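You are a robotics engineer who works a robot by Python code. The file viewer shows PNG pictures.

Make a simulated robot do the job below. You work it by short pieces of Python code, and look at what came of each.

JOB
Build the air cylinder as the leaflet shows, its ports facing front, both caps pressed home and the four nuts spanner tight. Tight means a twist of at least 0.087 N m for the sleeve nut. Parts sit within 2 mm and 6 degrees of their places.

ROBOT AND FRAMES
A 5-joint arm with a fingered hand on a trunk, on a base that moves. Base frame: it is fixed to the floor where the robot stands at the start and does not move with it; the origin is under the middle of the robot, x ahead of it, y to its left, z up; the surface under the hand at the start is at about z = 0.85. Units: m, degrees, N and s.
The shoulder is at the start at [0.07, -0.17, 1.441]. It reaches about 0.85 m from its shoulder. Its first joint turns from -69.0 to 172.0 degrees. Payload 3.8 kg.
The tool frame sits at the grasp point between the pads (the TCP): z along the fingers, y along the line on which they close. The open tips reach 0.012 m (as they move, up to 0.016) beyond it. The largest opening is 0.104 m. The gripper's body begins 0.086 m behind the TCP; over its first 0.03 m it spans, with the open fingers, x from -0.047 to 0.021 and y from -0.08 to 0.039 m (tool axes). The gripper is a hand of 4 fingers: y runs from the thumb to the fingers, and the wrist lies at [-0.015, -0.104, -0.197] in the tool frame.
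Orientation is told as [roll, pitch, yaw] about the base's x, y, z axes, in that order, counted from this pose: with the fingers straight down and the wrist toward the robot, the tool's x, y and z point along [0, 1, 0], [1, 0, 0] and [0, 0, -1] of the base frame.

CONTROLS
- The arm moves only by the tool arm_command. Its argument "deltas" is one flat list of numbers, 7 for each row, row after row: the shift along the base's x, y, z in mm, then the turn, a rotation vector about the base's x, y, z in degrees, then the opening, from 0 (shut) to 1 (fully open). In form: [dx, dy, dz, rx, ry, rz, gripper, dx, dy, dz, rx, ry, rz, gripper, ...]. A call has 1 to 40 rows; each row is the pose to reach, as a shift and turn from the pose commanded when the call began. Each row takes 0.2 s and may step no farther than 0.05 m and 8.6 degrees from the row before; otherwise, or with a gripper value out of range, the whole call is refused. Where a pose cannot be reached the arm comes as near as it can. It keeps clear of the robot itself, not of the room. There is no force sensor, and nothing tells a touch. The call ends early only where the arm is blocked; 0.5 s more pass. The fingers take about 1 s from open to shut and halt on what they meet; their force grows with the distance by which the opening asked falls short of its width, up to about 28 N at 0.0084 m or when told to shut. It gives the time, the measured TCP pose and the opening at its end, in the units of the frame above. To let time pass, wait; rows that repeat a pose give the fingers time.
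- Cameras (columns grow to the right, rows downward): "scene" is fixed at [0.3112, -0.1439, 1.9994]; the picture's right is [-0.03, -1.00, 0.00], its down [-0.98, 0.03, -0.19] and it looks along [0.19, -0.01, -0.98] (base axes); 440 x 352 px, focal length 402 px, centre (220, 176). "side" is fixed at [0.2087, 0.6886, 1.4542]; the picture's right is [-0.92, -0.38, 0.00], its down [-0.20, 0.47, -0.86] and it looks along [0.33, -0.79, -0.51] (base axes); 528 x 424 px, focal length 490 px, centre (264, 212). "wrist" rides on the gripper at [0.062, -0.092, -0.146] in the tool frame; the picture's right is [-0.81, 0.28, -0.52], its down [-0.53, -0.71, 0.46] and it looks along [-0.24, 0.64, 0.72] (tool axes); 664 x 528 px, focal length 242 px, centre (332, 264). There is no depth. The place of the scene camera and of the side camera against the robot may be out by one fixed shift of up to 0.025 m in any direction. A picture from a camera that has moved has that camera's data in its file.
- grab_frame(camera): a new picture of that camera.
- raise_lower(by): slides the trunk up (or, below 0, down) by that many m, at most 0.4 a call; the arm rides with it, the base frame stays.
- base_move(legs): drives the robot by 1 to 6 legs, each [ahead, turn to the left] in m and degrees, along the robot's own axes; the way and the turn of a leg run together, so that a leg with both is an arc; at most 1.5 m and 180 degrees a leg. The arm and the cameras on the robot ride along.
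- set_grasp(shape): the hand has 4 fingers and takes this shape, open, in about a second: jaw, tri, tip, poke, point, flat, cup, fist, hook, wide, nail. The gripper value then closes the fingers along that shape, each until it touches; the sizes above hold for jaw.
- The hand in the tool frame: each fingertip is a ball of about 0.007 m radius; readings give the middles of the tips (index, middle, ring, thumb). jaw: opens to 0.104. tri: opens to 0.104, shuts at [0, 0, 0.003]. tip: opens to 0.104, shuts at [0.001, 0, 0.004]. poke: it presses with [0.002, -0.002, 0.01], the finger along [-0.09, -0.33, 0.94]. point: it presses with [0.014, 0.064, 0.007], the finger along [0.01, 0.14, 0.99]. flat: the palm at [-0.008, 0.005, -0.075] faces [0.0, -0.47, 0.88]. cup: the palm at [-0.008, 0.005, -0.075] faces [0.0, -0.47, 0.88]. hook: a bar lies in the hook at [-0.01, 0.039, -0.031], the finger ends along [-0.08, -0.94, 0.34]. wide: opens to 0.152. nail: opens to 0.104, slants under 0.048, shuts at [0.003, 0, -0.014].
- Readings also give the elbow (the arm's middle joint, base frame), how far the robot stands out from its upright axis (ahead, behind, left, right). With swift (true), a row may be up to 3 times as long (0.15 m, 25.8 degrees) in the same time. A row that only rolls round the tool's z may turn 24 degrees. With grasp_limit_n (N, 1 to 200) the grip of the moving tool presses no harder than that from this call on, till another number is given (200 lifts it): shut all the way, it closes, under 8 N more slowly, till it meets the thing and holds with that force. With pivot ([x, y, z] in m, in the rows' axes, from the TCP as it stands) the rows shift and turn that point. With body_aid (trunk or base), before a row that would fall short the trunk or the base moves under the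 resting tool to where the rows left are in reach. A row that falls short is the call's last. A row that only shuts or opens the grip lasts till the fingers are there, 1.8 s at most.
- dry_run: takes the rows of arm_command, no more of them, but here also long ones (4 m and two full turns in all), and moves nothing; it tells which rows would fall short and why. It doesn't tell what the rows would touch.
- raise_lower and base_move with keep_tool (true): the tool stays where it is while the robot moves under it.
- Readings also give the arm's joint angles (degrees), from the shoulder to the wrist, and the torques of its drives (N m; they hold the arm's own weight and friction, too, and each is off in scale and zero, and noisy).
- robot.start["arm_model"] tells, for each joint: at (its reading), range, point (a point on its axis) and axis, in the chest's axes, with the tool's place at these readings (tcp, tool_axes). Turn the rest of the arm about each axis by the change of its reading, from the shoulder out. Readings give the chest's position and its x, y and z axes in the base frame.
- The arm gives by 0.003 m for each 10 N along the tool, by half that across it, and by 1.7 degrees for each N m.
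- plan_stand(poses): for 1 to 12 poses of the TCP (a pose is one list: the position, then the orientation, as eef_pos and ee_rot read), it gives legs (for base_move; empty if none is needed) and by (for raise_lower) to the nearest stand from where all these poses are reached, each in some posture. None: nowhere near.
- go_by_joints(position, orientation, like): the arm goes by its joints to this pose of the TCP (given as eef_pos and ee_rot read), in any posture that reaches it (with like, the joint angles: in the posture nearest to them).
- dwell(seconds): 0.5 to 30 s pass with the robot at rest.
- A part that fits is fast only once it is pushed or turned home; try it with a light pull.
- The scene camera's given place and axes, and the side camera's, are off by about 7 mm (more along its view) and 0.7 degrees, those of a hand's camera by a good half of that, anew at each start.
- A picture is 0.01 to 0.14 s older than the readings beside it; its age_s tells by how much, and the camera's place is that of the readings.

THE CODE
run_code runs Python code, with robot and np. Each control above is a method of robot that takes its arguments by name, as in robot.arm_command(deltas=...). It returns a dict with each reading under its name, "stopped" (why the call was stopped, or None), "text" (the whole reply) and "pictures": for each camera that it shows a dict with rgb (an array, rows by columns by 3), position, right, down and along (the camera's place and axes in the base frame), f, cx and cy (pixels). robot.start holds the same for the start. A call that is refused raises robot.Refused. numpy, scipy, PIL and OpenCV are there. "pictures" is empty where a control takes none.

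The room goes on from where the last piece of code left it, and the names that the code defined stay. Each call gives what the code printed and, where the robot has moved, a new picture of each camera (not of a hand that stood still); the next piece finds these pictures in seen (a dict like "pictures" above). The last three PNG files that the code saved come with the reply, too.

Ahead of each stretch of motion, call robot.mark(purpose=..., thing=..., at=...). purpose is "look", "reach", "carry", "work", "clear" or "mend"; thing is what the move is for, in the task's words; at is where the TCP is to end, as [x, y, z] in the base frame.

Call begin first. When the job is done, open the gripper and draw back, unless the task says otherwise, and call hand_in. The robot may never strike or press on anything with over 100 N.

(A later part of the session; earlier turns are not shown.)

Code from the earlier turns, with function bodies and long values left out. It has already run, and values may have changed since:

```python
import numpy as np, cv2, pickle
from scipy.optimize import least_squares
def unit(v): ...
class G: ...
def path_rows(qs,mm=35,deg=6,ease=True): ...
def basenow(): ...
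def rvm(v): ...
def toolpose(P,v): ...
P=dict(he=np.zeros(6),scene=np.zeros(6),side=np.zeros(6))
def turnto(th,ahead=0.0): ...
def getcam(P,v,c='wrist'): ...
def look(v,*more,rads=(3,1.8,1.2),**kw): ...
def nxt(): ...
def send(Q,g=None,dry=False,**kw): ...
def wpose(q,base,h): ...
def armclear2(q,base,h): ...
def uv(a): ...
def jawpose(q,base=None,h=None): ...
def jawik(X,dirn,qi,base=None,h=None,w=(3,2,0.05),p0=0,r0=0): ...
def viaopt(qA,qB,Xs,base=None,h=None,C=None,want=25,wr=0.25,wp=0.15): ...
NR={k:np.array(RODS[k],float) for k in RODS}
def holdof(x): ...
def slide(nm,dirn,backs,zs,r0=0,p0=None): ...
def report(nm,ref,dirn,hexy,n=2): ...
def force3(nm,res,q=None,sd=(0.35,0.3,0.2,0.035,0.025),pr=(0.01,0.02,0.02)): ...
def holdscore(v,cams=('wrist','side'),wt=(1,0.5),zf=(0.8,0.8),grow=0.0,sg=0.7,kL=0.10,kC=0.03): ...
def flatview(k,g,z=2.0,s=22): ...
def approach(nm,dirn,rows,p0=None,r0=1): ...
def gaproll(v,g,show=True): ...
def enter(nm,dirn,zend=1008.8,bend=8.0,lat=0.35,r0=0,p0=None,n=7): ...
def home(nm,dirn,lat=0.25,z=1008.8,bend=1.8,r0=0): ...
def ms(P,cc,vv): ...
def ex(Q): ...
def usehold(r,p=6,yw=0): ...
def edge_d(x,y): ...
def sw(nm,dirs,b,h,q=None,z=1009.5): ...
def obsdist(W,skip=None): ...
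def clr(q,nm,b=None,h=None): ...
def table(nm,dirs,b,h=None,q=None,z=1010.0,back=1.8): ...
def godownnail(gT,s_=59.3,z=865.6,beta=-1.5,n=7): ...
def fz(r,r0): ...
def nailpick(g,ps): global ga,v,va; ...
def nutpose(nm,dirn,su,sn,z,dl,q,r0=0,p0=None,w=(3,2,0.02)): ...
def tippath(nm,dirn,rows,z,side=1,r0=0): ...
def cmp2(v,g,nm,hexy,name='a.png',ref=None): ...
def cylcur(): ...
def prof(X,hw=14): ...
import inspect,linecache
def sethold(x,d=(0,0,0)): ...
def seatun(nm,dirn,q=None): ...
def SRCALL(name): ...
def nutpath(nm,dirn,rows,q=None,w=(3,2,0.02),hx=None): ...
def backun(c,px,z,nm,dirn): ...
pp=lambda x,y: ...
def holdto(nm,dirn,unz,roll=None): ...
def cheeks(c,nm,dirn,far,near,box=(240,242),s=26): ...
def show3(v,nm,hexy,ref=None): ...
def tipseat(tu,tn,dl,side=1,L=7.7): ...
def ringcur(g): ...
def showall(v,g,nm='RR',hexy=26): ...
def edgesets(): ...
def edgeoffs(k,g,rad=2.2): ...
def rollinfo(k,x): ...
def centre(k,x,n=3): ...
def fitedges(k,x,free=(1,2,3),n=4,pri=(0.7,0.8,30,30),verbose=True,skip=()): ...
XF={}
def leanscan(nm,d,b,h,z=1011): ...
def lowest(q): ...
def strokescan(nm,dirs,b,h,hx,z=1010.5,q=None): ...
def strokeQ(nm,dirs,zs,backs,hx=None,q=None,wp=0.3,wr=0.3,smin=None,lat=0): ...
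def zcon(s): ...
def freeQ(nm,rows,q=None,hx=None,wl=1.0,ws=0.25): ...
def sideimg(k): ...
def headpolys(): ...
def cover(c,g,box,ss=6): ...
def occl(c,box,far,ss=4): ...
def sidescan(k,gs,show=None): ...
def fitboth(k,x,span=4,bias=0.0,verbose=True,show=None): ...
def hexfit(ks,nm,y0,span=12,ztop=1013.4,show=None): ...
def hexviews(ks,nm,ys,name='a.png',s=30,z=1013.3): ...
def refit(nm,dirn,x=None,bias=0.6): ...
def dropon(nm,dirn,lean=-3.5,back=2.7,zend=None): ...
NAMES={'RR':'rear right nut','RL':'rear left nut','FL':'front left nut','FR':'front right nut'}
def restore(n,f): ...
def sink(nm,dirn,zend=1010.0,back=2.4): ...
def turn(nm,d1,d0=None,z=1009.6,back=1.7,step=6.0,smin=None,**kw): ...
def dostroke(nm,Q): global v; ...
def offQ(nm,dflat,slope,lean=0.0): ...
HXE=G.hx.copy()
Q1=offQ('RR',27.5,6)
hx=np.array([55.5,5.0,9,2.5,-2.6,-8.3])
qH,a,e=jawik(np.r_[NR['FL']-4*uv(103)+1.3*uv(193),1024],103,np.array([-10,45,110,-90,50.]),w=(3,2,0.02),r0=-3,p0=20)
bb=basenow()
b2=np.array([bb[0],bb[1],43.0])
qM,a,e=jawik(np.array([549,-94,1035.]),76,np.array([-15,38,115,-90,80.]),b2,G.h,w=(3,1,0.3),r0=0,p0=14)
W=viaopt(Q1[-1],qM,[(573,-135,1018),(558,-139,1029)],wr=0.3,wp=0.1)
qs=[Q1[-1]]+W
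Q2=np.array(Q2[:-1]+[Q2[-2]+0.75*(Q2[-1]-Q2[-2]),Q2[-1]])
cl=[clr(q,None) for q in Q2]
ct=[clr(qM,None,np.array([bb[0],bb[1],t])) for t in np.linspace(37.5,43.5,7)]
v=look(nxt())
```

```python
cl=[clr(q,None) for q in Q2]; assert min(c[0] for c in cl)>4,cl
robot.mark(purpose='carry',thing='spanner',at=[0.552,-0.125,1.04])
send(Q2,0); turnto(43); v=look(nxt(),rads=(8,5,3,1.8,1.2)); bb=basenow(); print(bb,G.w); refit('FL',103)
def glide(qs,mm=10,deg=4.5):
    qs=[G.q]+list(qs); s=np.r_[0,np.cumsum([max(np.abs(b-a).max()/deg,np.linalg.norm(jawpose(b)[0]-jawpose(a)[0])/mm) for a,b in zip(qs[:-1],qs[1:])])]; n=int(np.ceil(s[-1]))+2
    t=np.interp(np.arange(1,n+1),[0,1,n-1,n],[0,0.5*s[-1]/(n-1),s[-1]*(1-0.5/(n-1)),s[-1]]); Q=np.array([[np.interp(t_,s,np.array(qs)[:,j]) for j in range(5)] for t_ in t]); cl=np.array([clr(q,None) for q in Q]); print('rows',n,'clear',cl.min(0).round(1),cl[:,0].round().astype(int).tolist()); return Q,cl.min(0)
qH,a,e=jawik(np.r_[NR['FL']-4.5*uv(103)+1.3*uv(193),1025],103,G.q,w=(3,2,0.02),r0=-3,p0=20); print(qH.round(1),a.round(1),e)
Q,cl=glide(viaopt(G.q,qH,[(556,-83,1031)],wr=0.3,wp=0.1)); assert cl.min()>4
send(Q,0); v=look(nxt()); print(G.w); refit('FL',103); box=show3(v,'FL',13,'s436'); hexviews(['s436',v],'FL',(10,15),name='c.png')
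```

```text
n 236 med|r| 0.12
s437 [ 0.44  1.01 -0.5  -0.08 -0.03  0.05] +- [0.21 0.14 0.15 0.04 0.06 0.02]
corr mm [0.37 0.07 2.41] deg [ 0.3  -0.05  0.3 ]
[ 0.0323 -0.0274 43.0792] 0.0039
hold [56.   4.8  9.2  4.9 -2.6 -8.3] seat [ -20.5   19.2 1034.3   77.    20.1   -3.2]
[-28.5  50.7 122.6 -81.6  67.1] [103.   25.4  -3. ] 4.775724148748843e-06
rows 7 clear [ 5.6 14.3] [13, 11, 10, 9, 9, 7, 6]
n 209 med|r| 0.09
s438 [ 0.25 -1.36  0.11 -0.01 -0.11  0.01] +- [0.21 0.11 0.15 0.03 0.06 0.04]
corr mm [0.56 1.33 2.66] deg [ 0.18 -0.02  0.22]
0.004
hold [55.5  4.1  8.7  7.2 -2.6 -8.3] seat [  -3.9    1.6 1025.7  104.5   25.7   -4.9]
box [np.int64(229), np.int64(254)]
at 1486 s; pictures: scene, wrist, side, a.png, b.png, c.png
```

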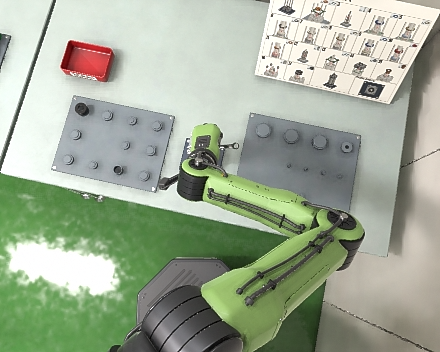

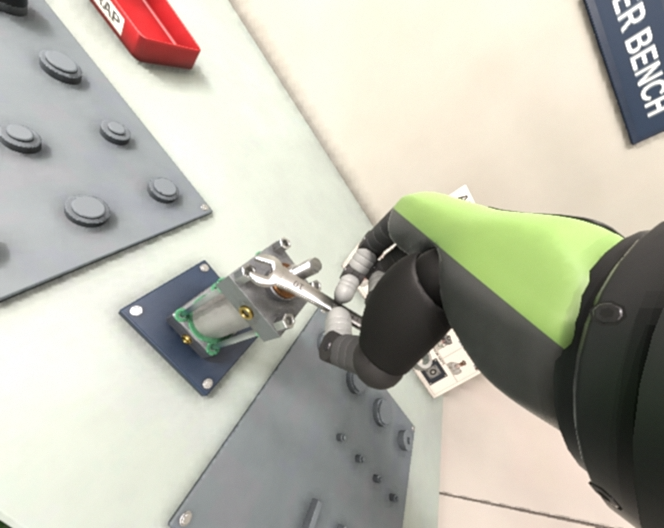

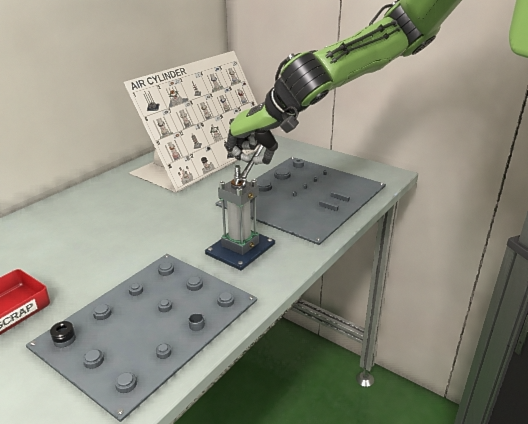

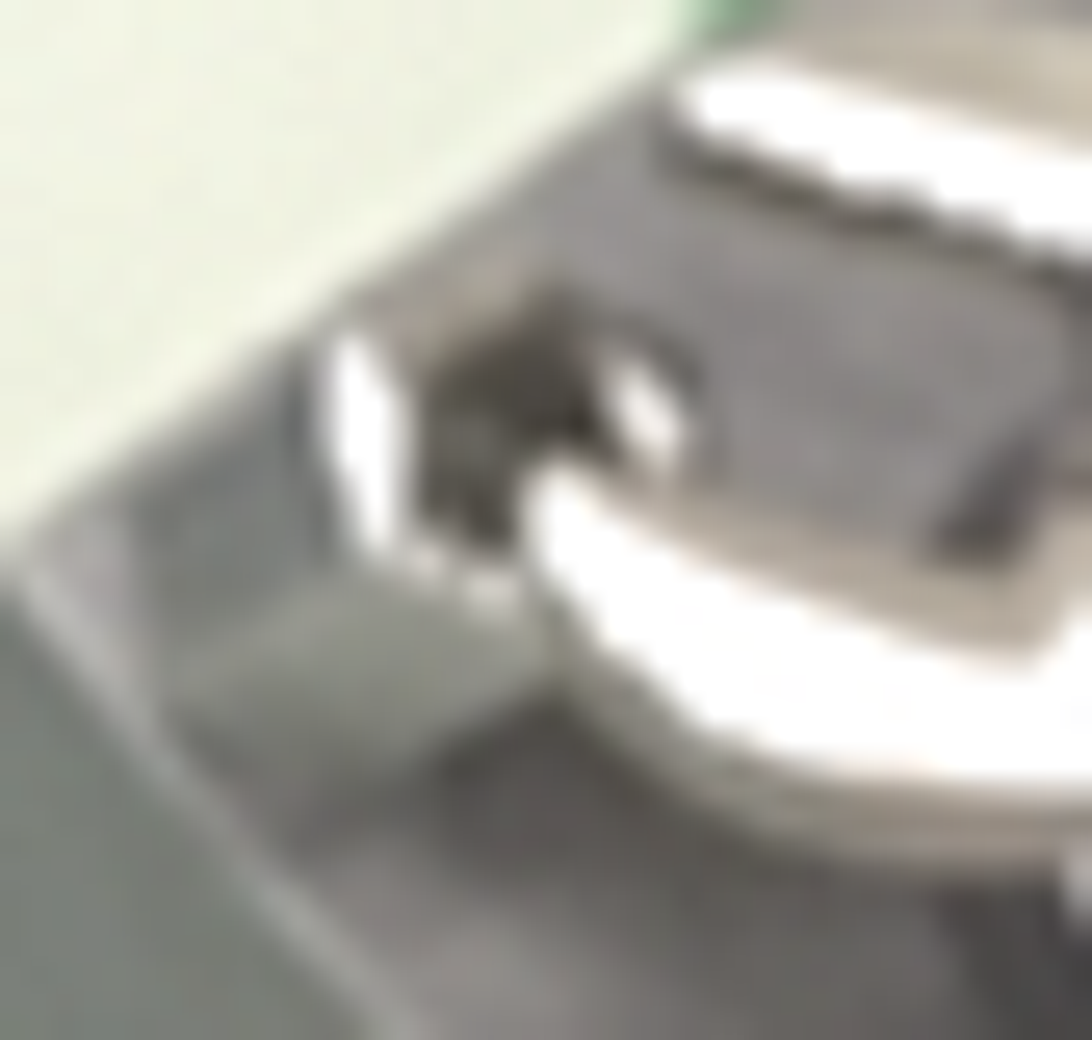

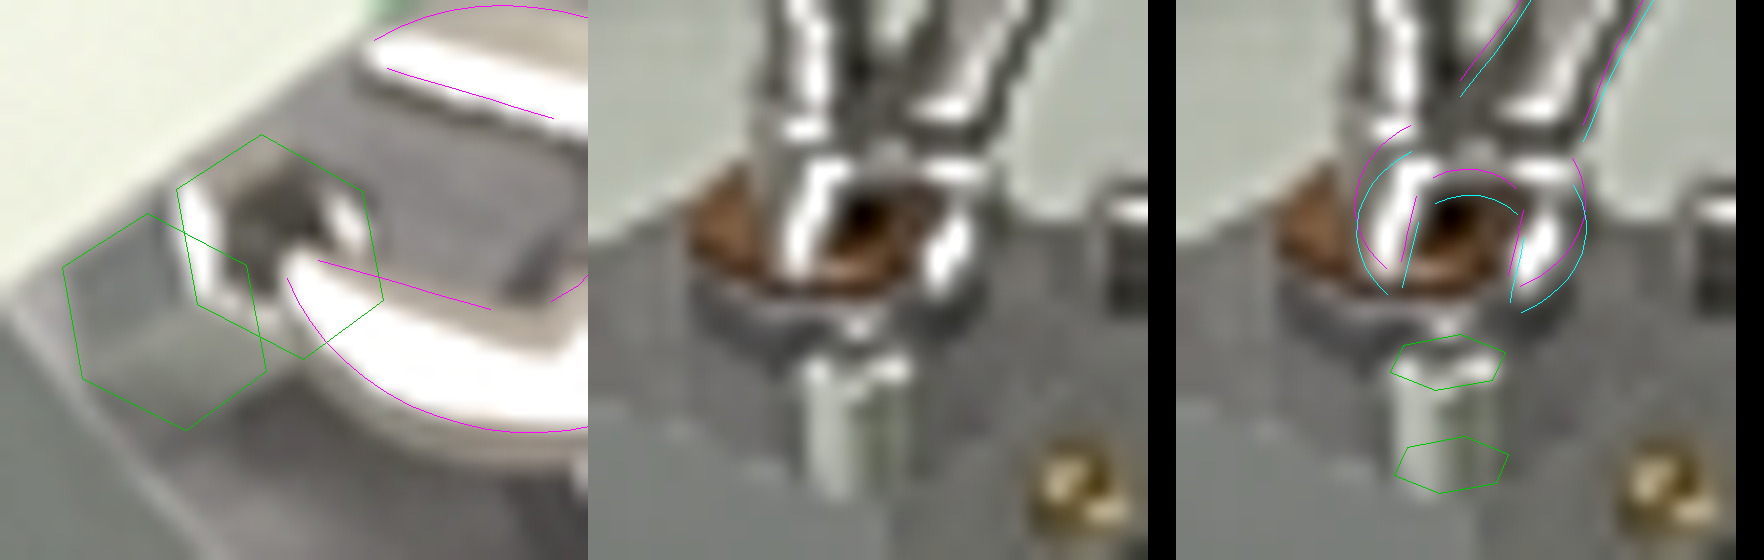

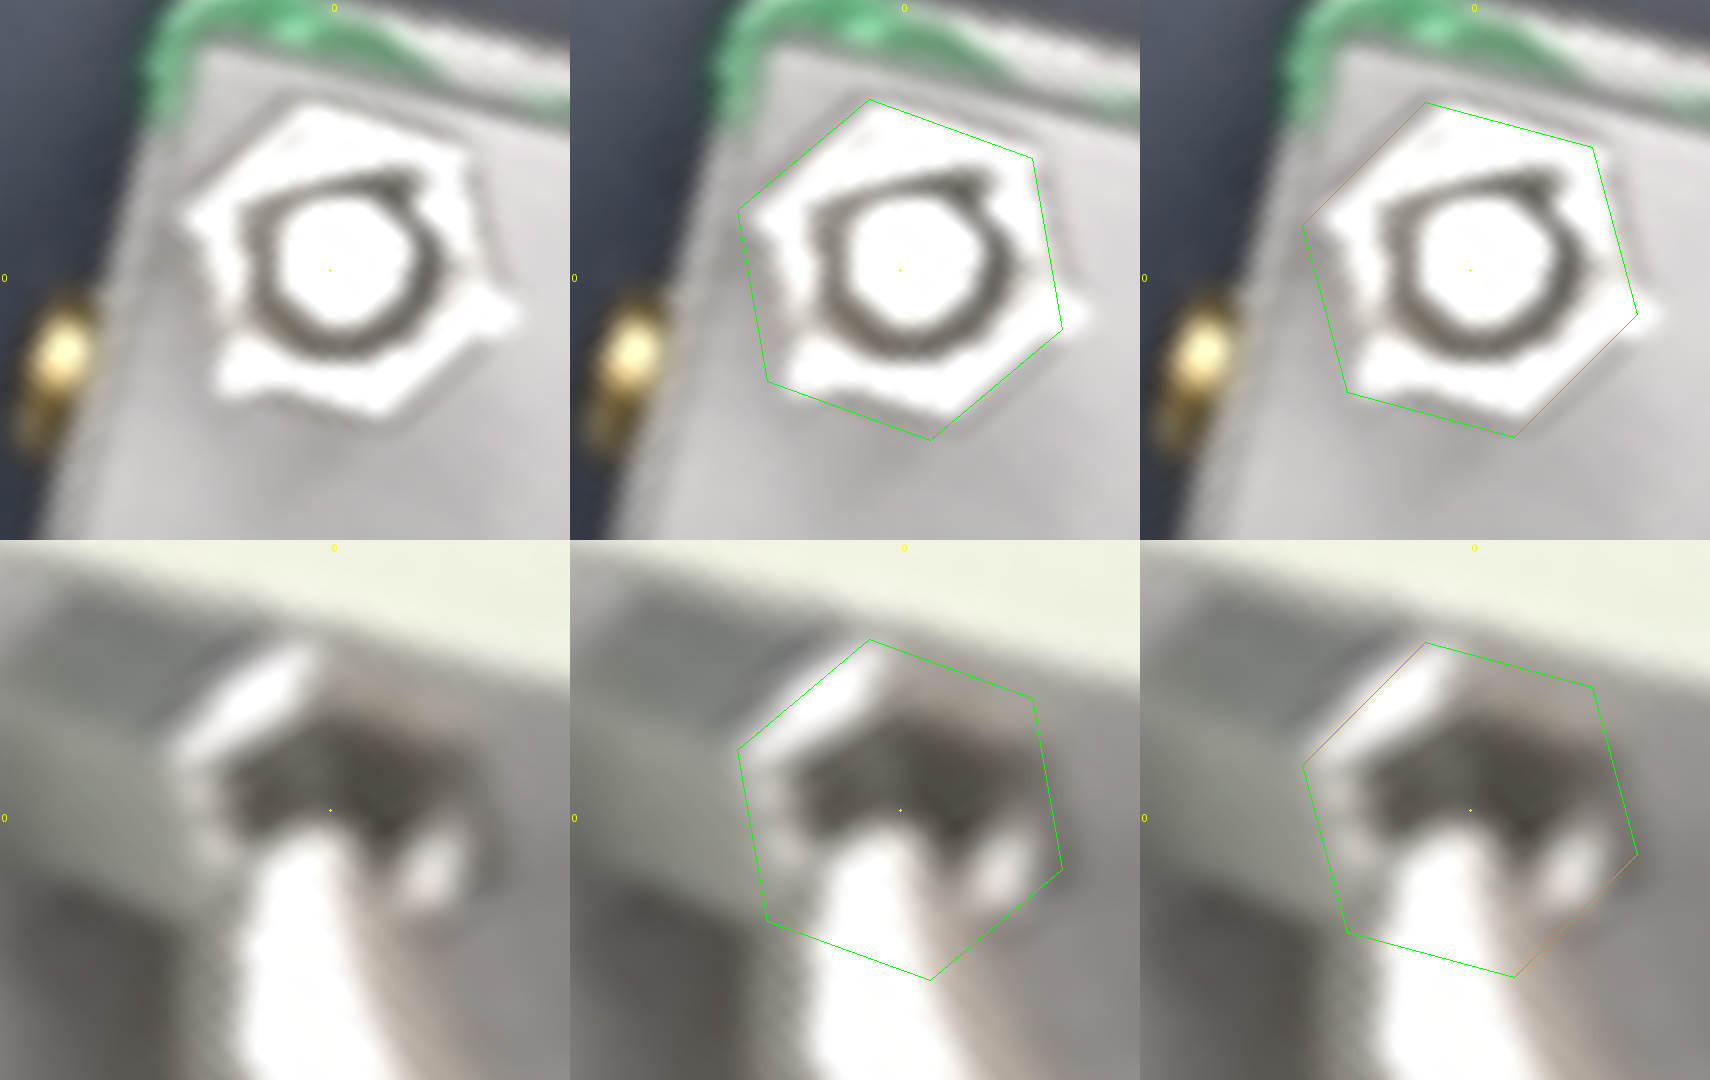

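```python
sethold([55.6,4.5,9.0,5.2,-2.6,-8.3]); XFREE=G.hx.copy(); print(seatun('FL',103.6)); ref=v
dropon('FL',103.6,back=3.0); v=look(nxt()); print(np.array(G.r['fingertips'])[[0,3]]*1e3,G.w,'if free:',seatun('FL',103.6))
refit('FL',103.6); box=show3(v,'FL',13.6,ref)
```

```text
[  -4.     1.2 1025.4  103.3   25.4   -3.2]
slope 24, touches at 1018.0
end [103.6  28.2   0.6] [-23.5  45.7 119.4 -84.9  58.1] clear [2.5 9.2] step 2.7
n 207 med|r| 0.11
s439 [ 0.13 -0.72 -0.19 -0.07 -0.08  0.01] +- [0.19 0.11 0.15 0.03 0.06 0.04]
corr mm [-0.02  1.04  2.91] deg [0.1  0.04 0.19]
[[  4.1   8.2 -12.7]
 [  3.3 -12.6 -14.4]] 0.004 if free: [  -3.4    0.9 1011.2  103.6   28.2    0.7]
hold [55.4  1.7  0.4 -1.6 -2.6 -8.3] seat [   0.3    2.8 1019.   104.2   18.1    5.4]
box [np.int64(241), np.int64(247)]
at 1488 s; pictures: scene, wrist, side, a.png, b.png, c.png
```

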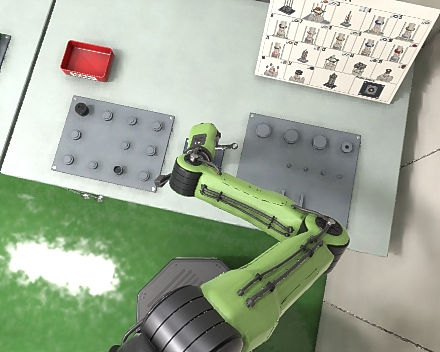

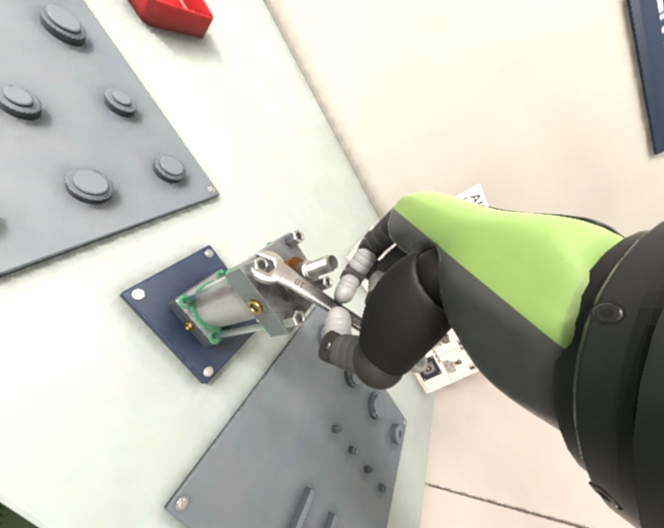

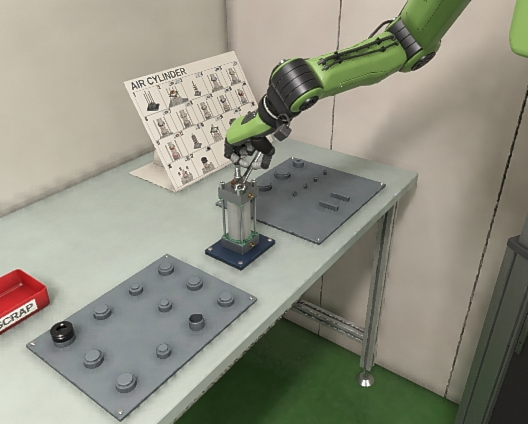

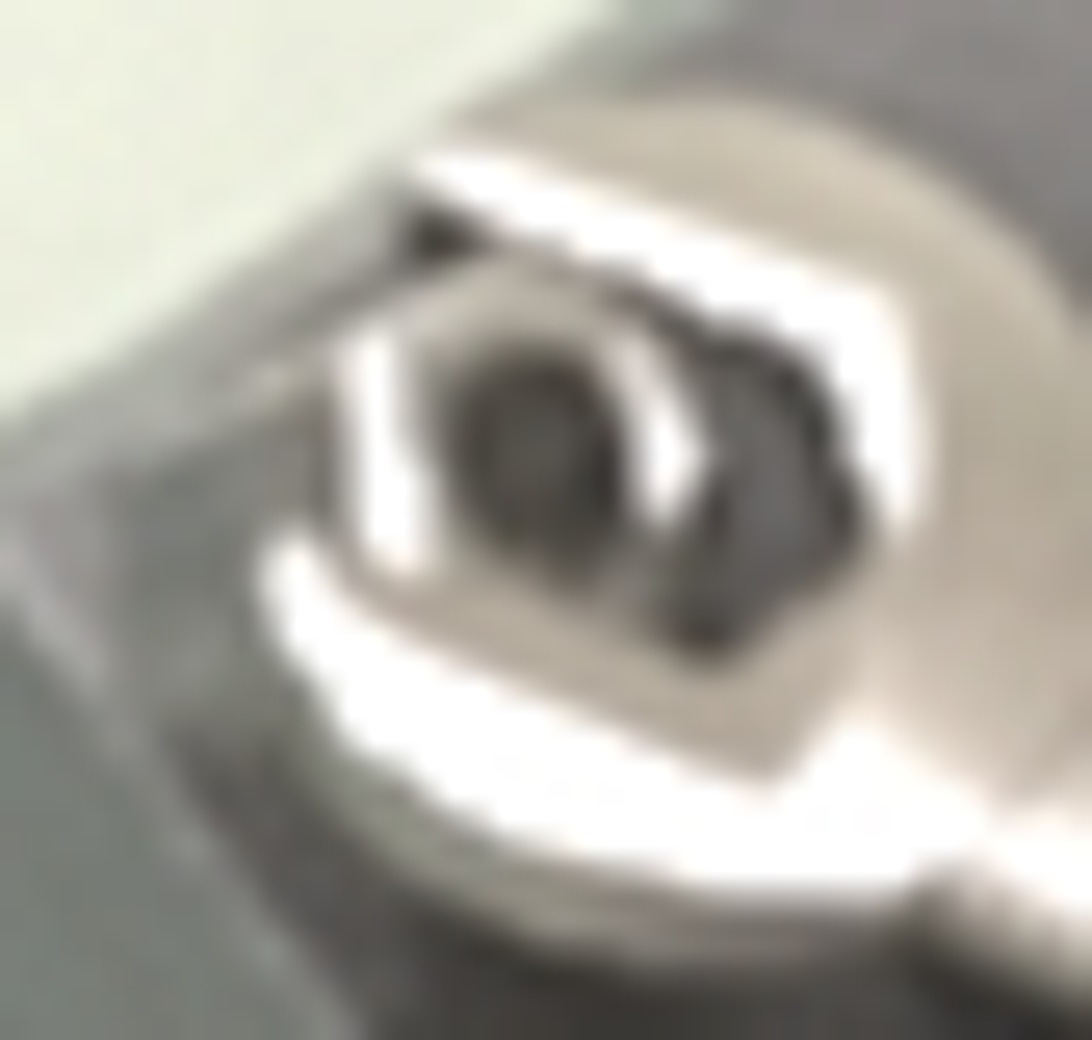

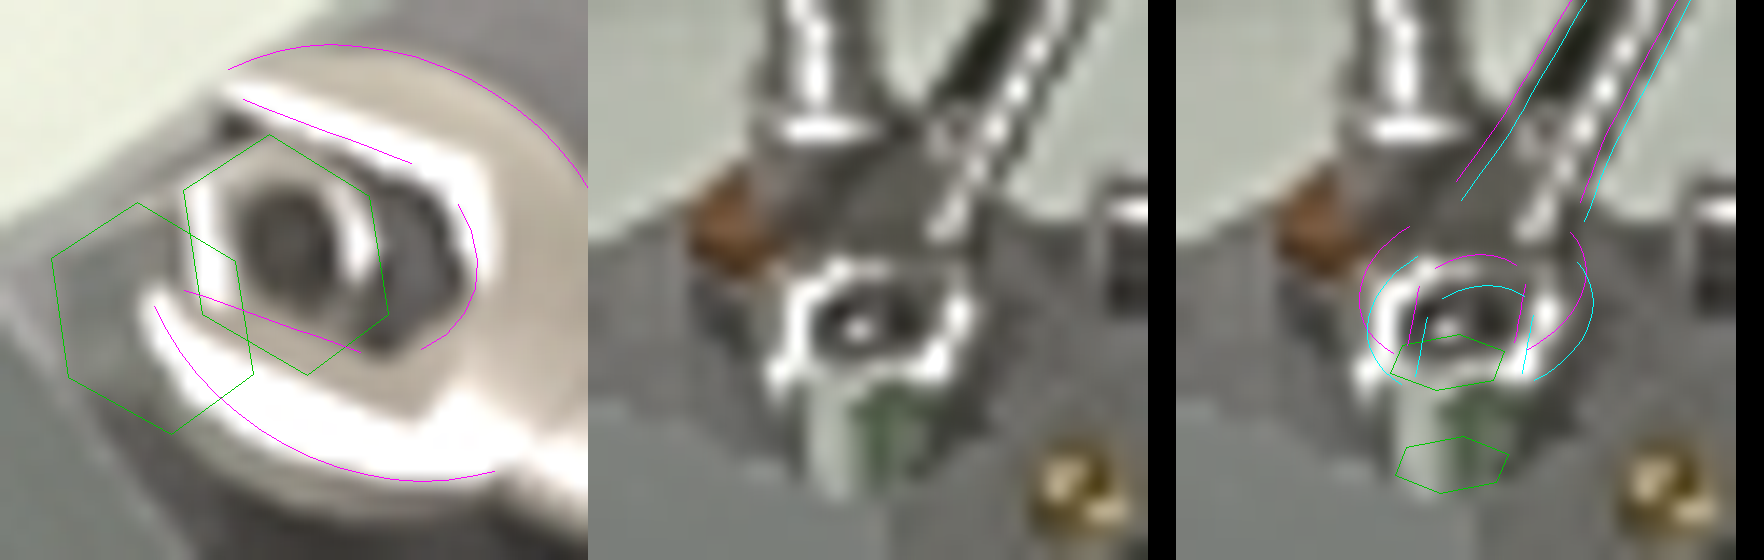

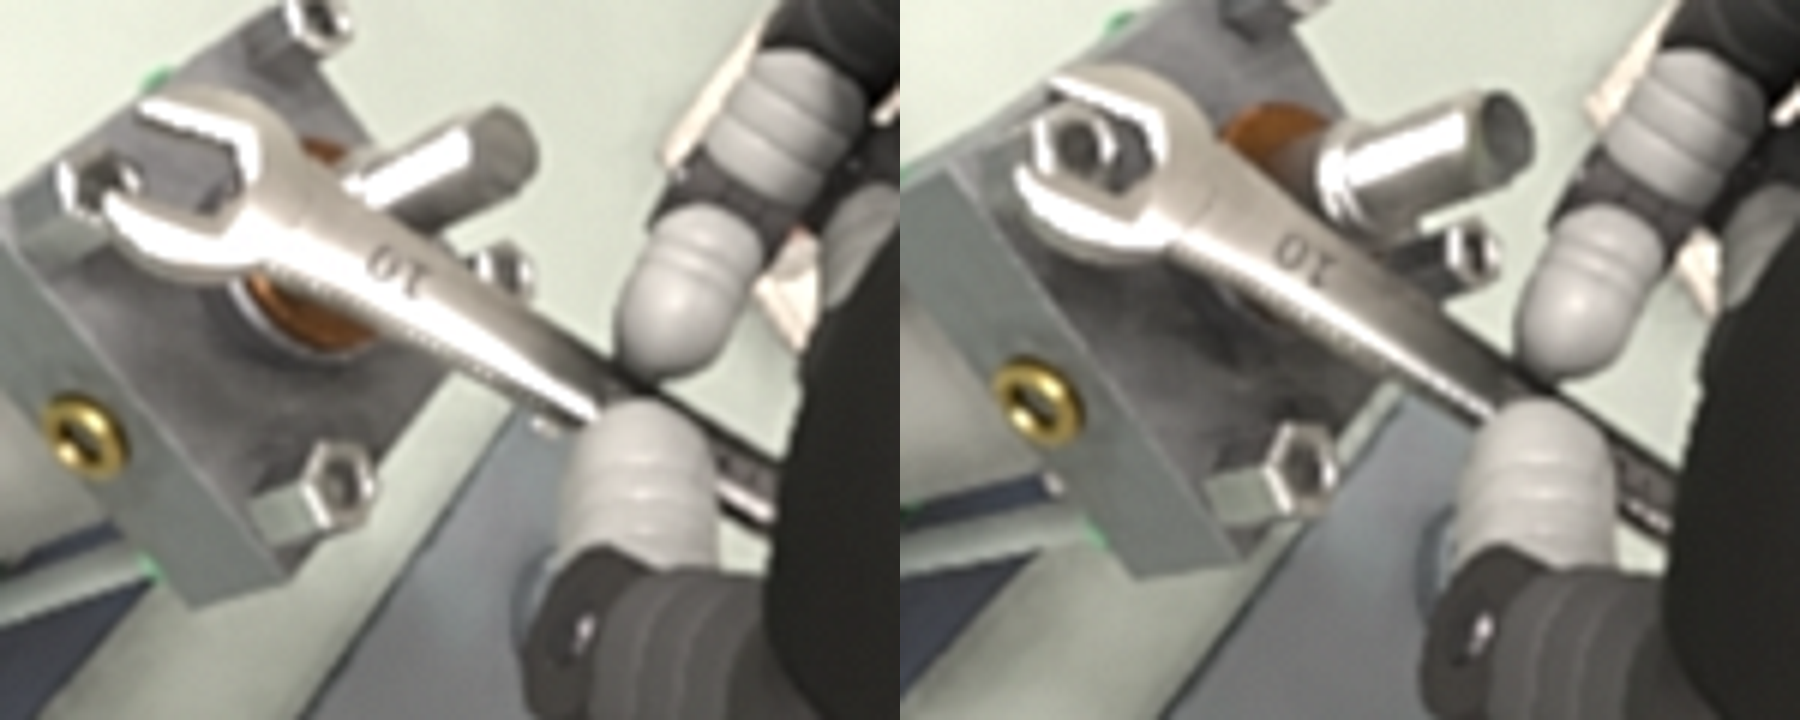

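```python
def fiteng(nm,dirn,x=None,n0=0.0):
    """the jaw is between the flats: that settles the depth along the hand camera's ray"""
    x=fitedges(v,G.hx if x is None else x,pri=(1.5,0.3,30,30),verbose=False); p,R=toolpose(P,v); c=getcam(P,v); ho,hR=holdof(x); X=p*1e3+R@ho; ray=unit(X-c['position']*1e3); t=(n0-(X[:2]-NR[nm])@uv(dirn+90))/(ray[:2]@uv(dirn+90))
    x=np.r_[least_squares(lambda y:holdof(np.r_[y,x[3:]])[0]-(ho+t*R.T@ray),x[:3]).x,x[3]+0.8*t,x[4:]]; XF[v]=fitedges(v,x,pri=(0.5,0.05,30,30),verbose=False); sethold(XF[v]); print('on the nut: hold',XF[v].round(1),'seat',seatun(nm,dirn))
fiteng('FL',103.6)
def sink(nm,dirn,zend=1010.0,back=2.4,ln=(0,-1.5,-2.5,-1.5,0),ns=(-0.4,-1.0,-0.9,-0.3,0)):
    s0=seatun(nm,dirn); rows=[(s0[0]+t*(-back-s0[0]),n_,s0[2]+t*(zend-s0[2]),l_,s0[3]-dirn+dd) for t,n_,l_,dd in zip((0.15,0.35,0.6,0.85,1),ns,ln,(0.5,0.8,0,-0.6,-0.5))]
    Q=nutpath(nm,dirn,rows); assert np.abs(np.diff(np.r_[[G.q],Q],axis=0)).max()<8 and min(clr(q,nm)[1] for q in Q)>3; robot.mark(purpose='work',thing=NAMES[nm],at=list(wpose(Q[-1],basenow(),G.h)[0]*1e-3)); send(Q,0)
ref=v; sink('FL',103.6,zend=1012.3,back=3.0); v=look(nxt()); print(G.w,'if free:',seatun('FL',103.6)); fiteng('FL',103.6); box=show3(v,'FL',13.6,ref)
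```

```text
on the nut: hold [55.4  5.   5.3  5.2 -2.6 -8.3] seat [  -2.2    0.1 1014.5  103.2   24.7   -0.4]
end [102.7  24.9  -0. ] [-23.   45.2 118.9 -85.4  57.6] clear [ 2.6 10. ] step 3.3
n 208 med|r| 0.12
s440 [ 0.13 -0.26 -0.45  0.21 -0.22  0.01] +- [0.19 0.1  0.14 0.03 0.06 0.04]
corr mm [0.71 1.26 2.55] deg [ 0.55 -0.16  0.08]
0.0042 if free: [  -2.9   -0.9 1012.4  102.6   24.5   -0.3]
on the nut: hold [56.   3.6  3.2  3.4 -2.6 -8.3] seat [  -1.3    0.  1014.1  103.3   21.9    1.2]
box [np.int64(242), np.int64(247)]
at 1490 s; pictures: scene, wrist, side, a.png, b.png, c.png
```

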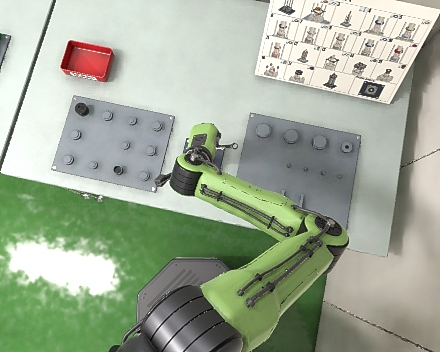

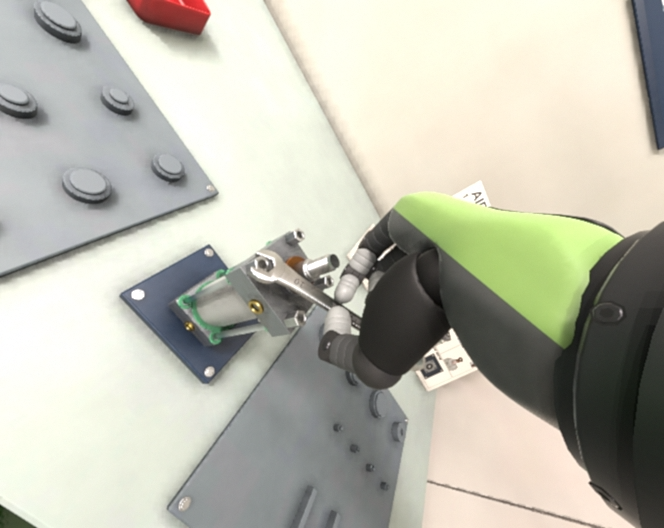

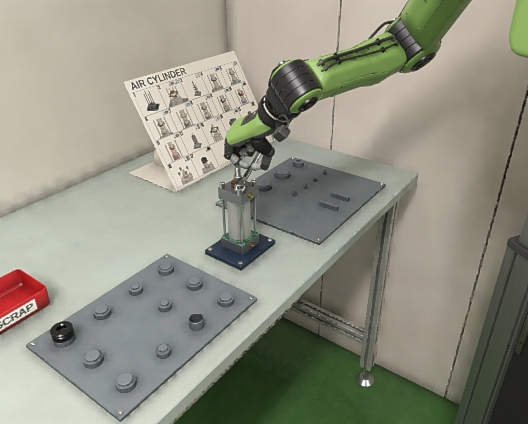

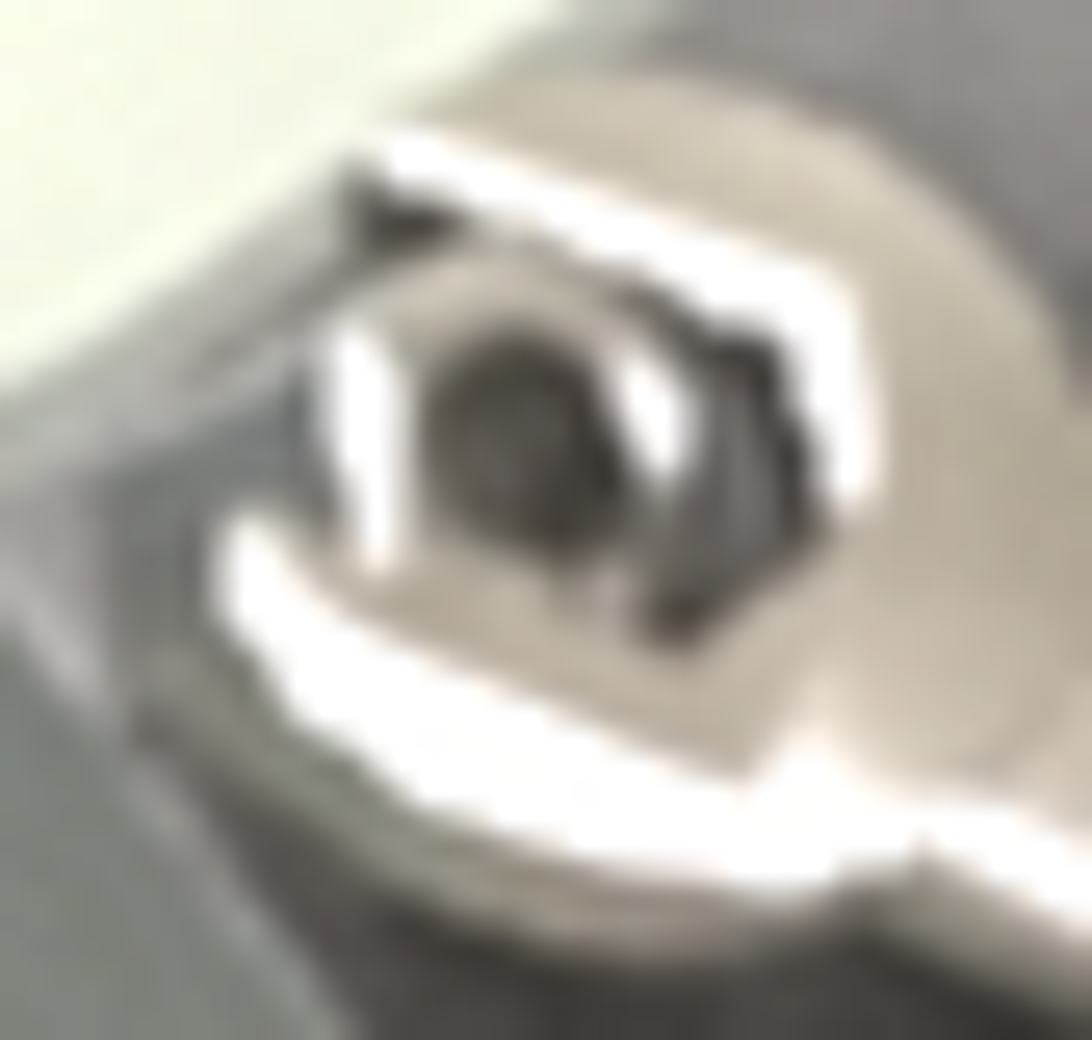

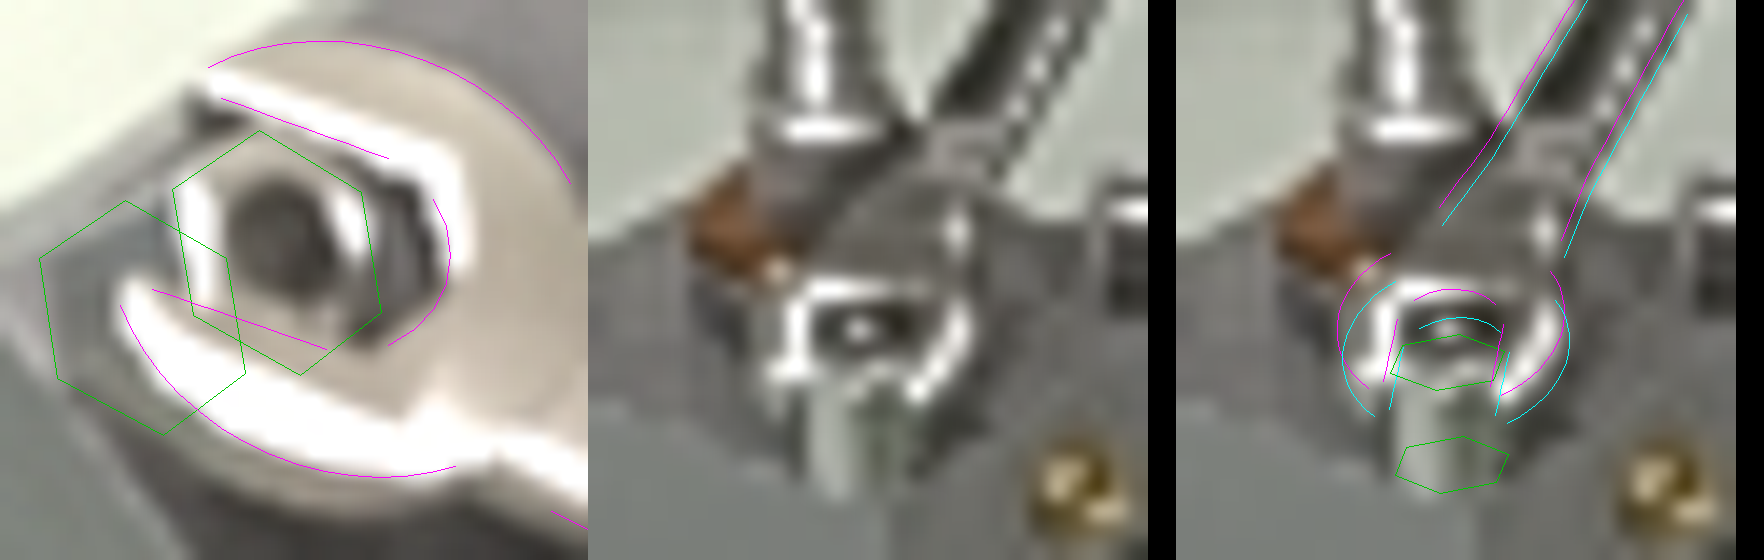

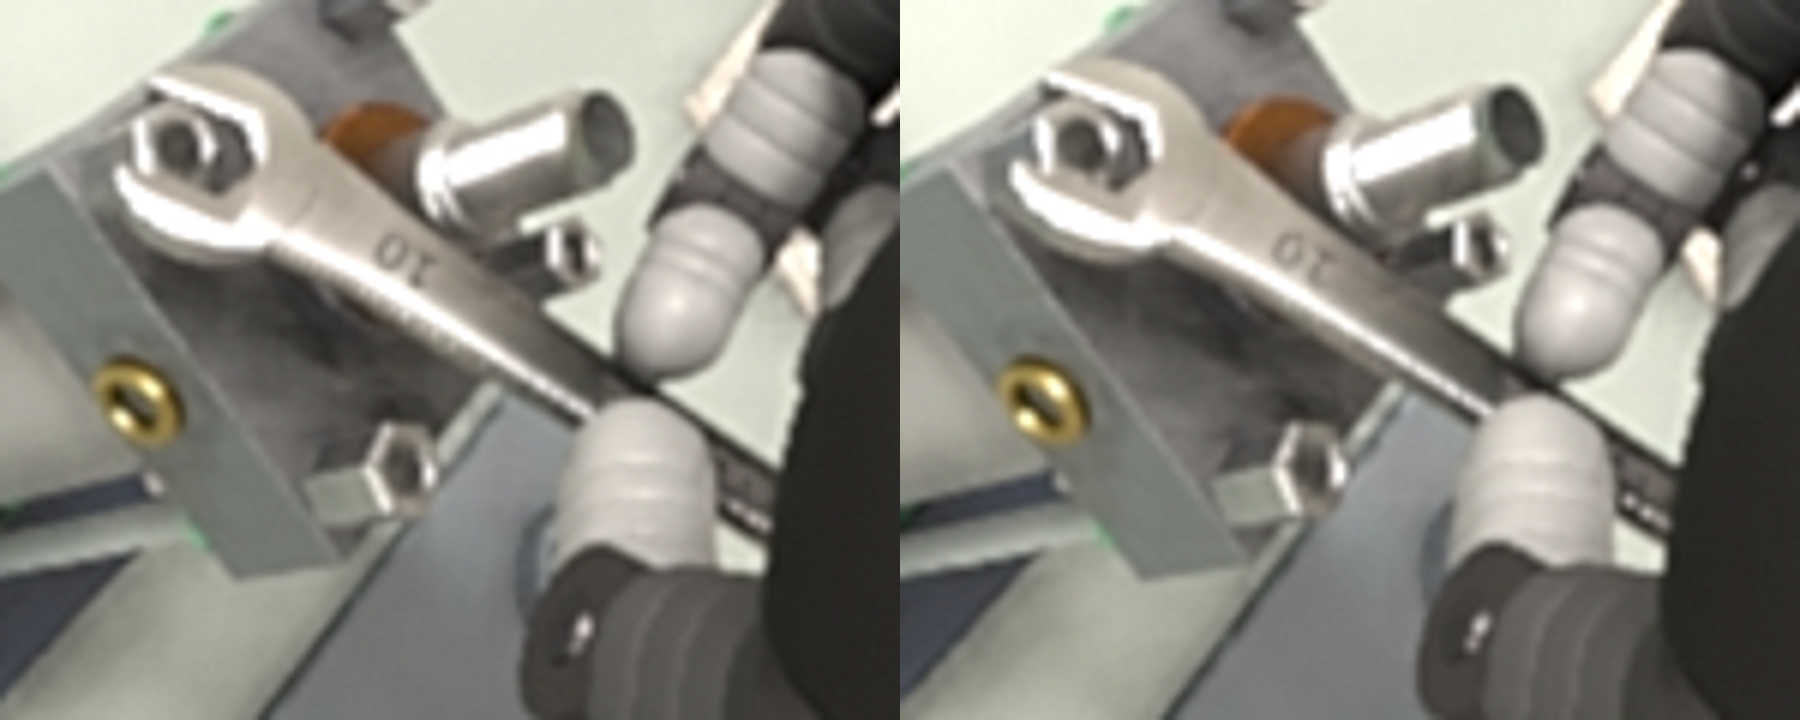

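```python
ref=v; sink('FL',103.6,zend=1009.8,back=2.8,ln=(0.5,0,-1,-0.5,0),ns=(0.2,0.7,0.6,0,-0.2)); v=look(nxt()); print(G.w,'if free:',seatun('FL',103.6)); fiteng('FL',103.6); s0=seatun('FL',103.6); box=show3(v,'FL',13.6,ref)
HX0=G.hx.copy()
if s0[2]<1012.2: Q=turn('FL',10,z=1010.2,smin=lambda d:np.interp(d,[10,55,68,77,86,103],[-10,3,10,14,17,22])); sethold(HX0)
```

```text
end [102.8  20.1  -0. ] [-24.7  45.9 118.3 -82.4  60.8] clear [ 0.  12.6] step 3.0
n 205 med|r| 0.14
s441 [ 0.21 -0.99 -0.61  0.01 -0.06 -0.04] +- [0.19 0.1  0.14 0.03 0.06 0.04]
corr mm [0.39 1.58 2.39] deg [ 0.33 -0.07  0.32]
0.0042 if free: [  -2.4    0.3 1009.4  103.    20.3    0.1]
on the nut: hold [56.2  3.7 -0.6  2.1 -2.6 -8.3] seat [  -1.1    0.  1012.9  102.7   16.4    0.4]
box [np.int64(245), np.int64(244)]
at 1491 s; pictures: scene, wrist, side, a.png, b.png, c.png
```

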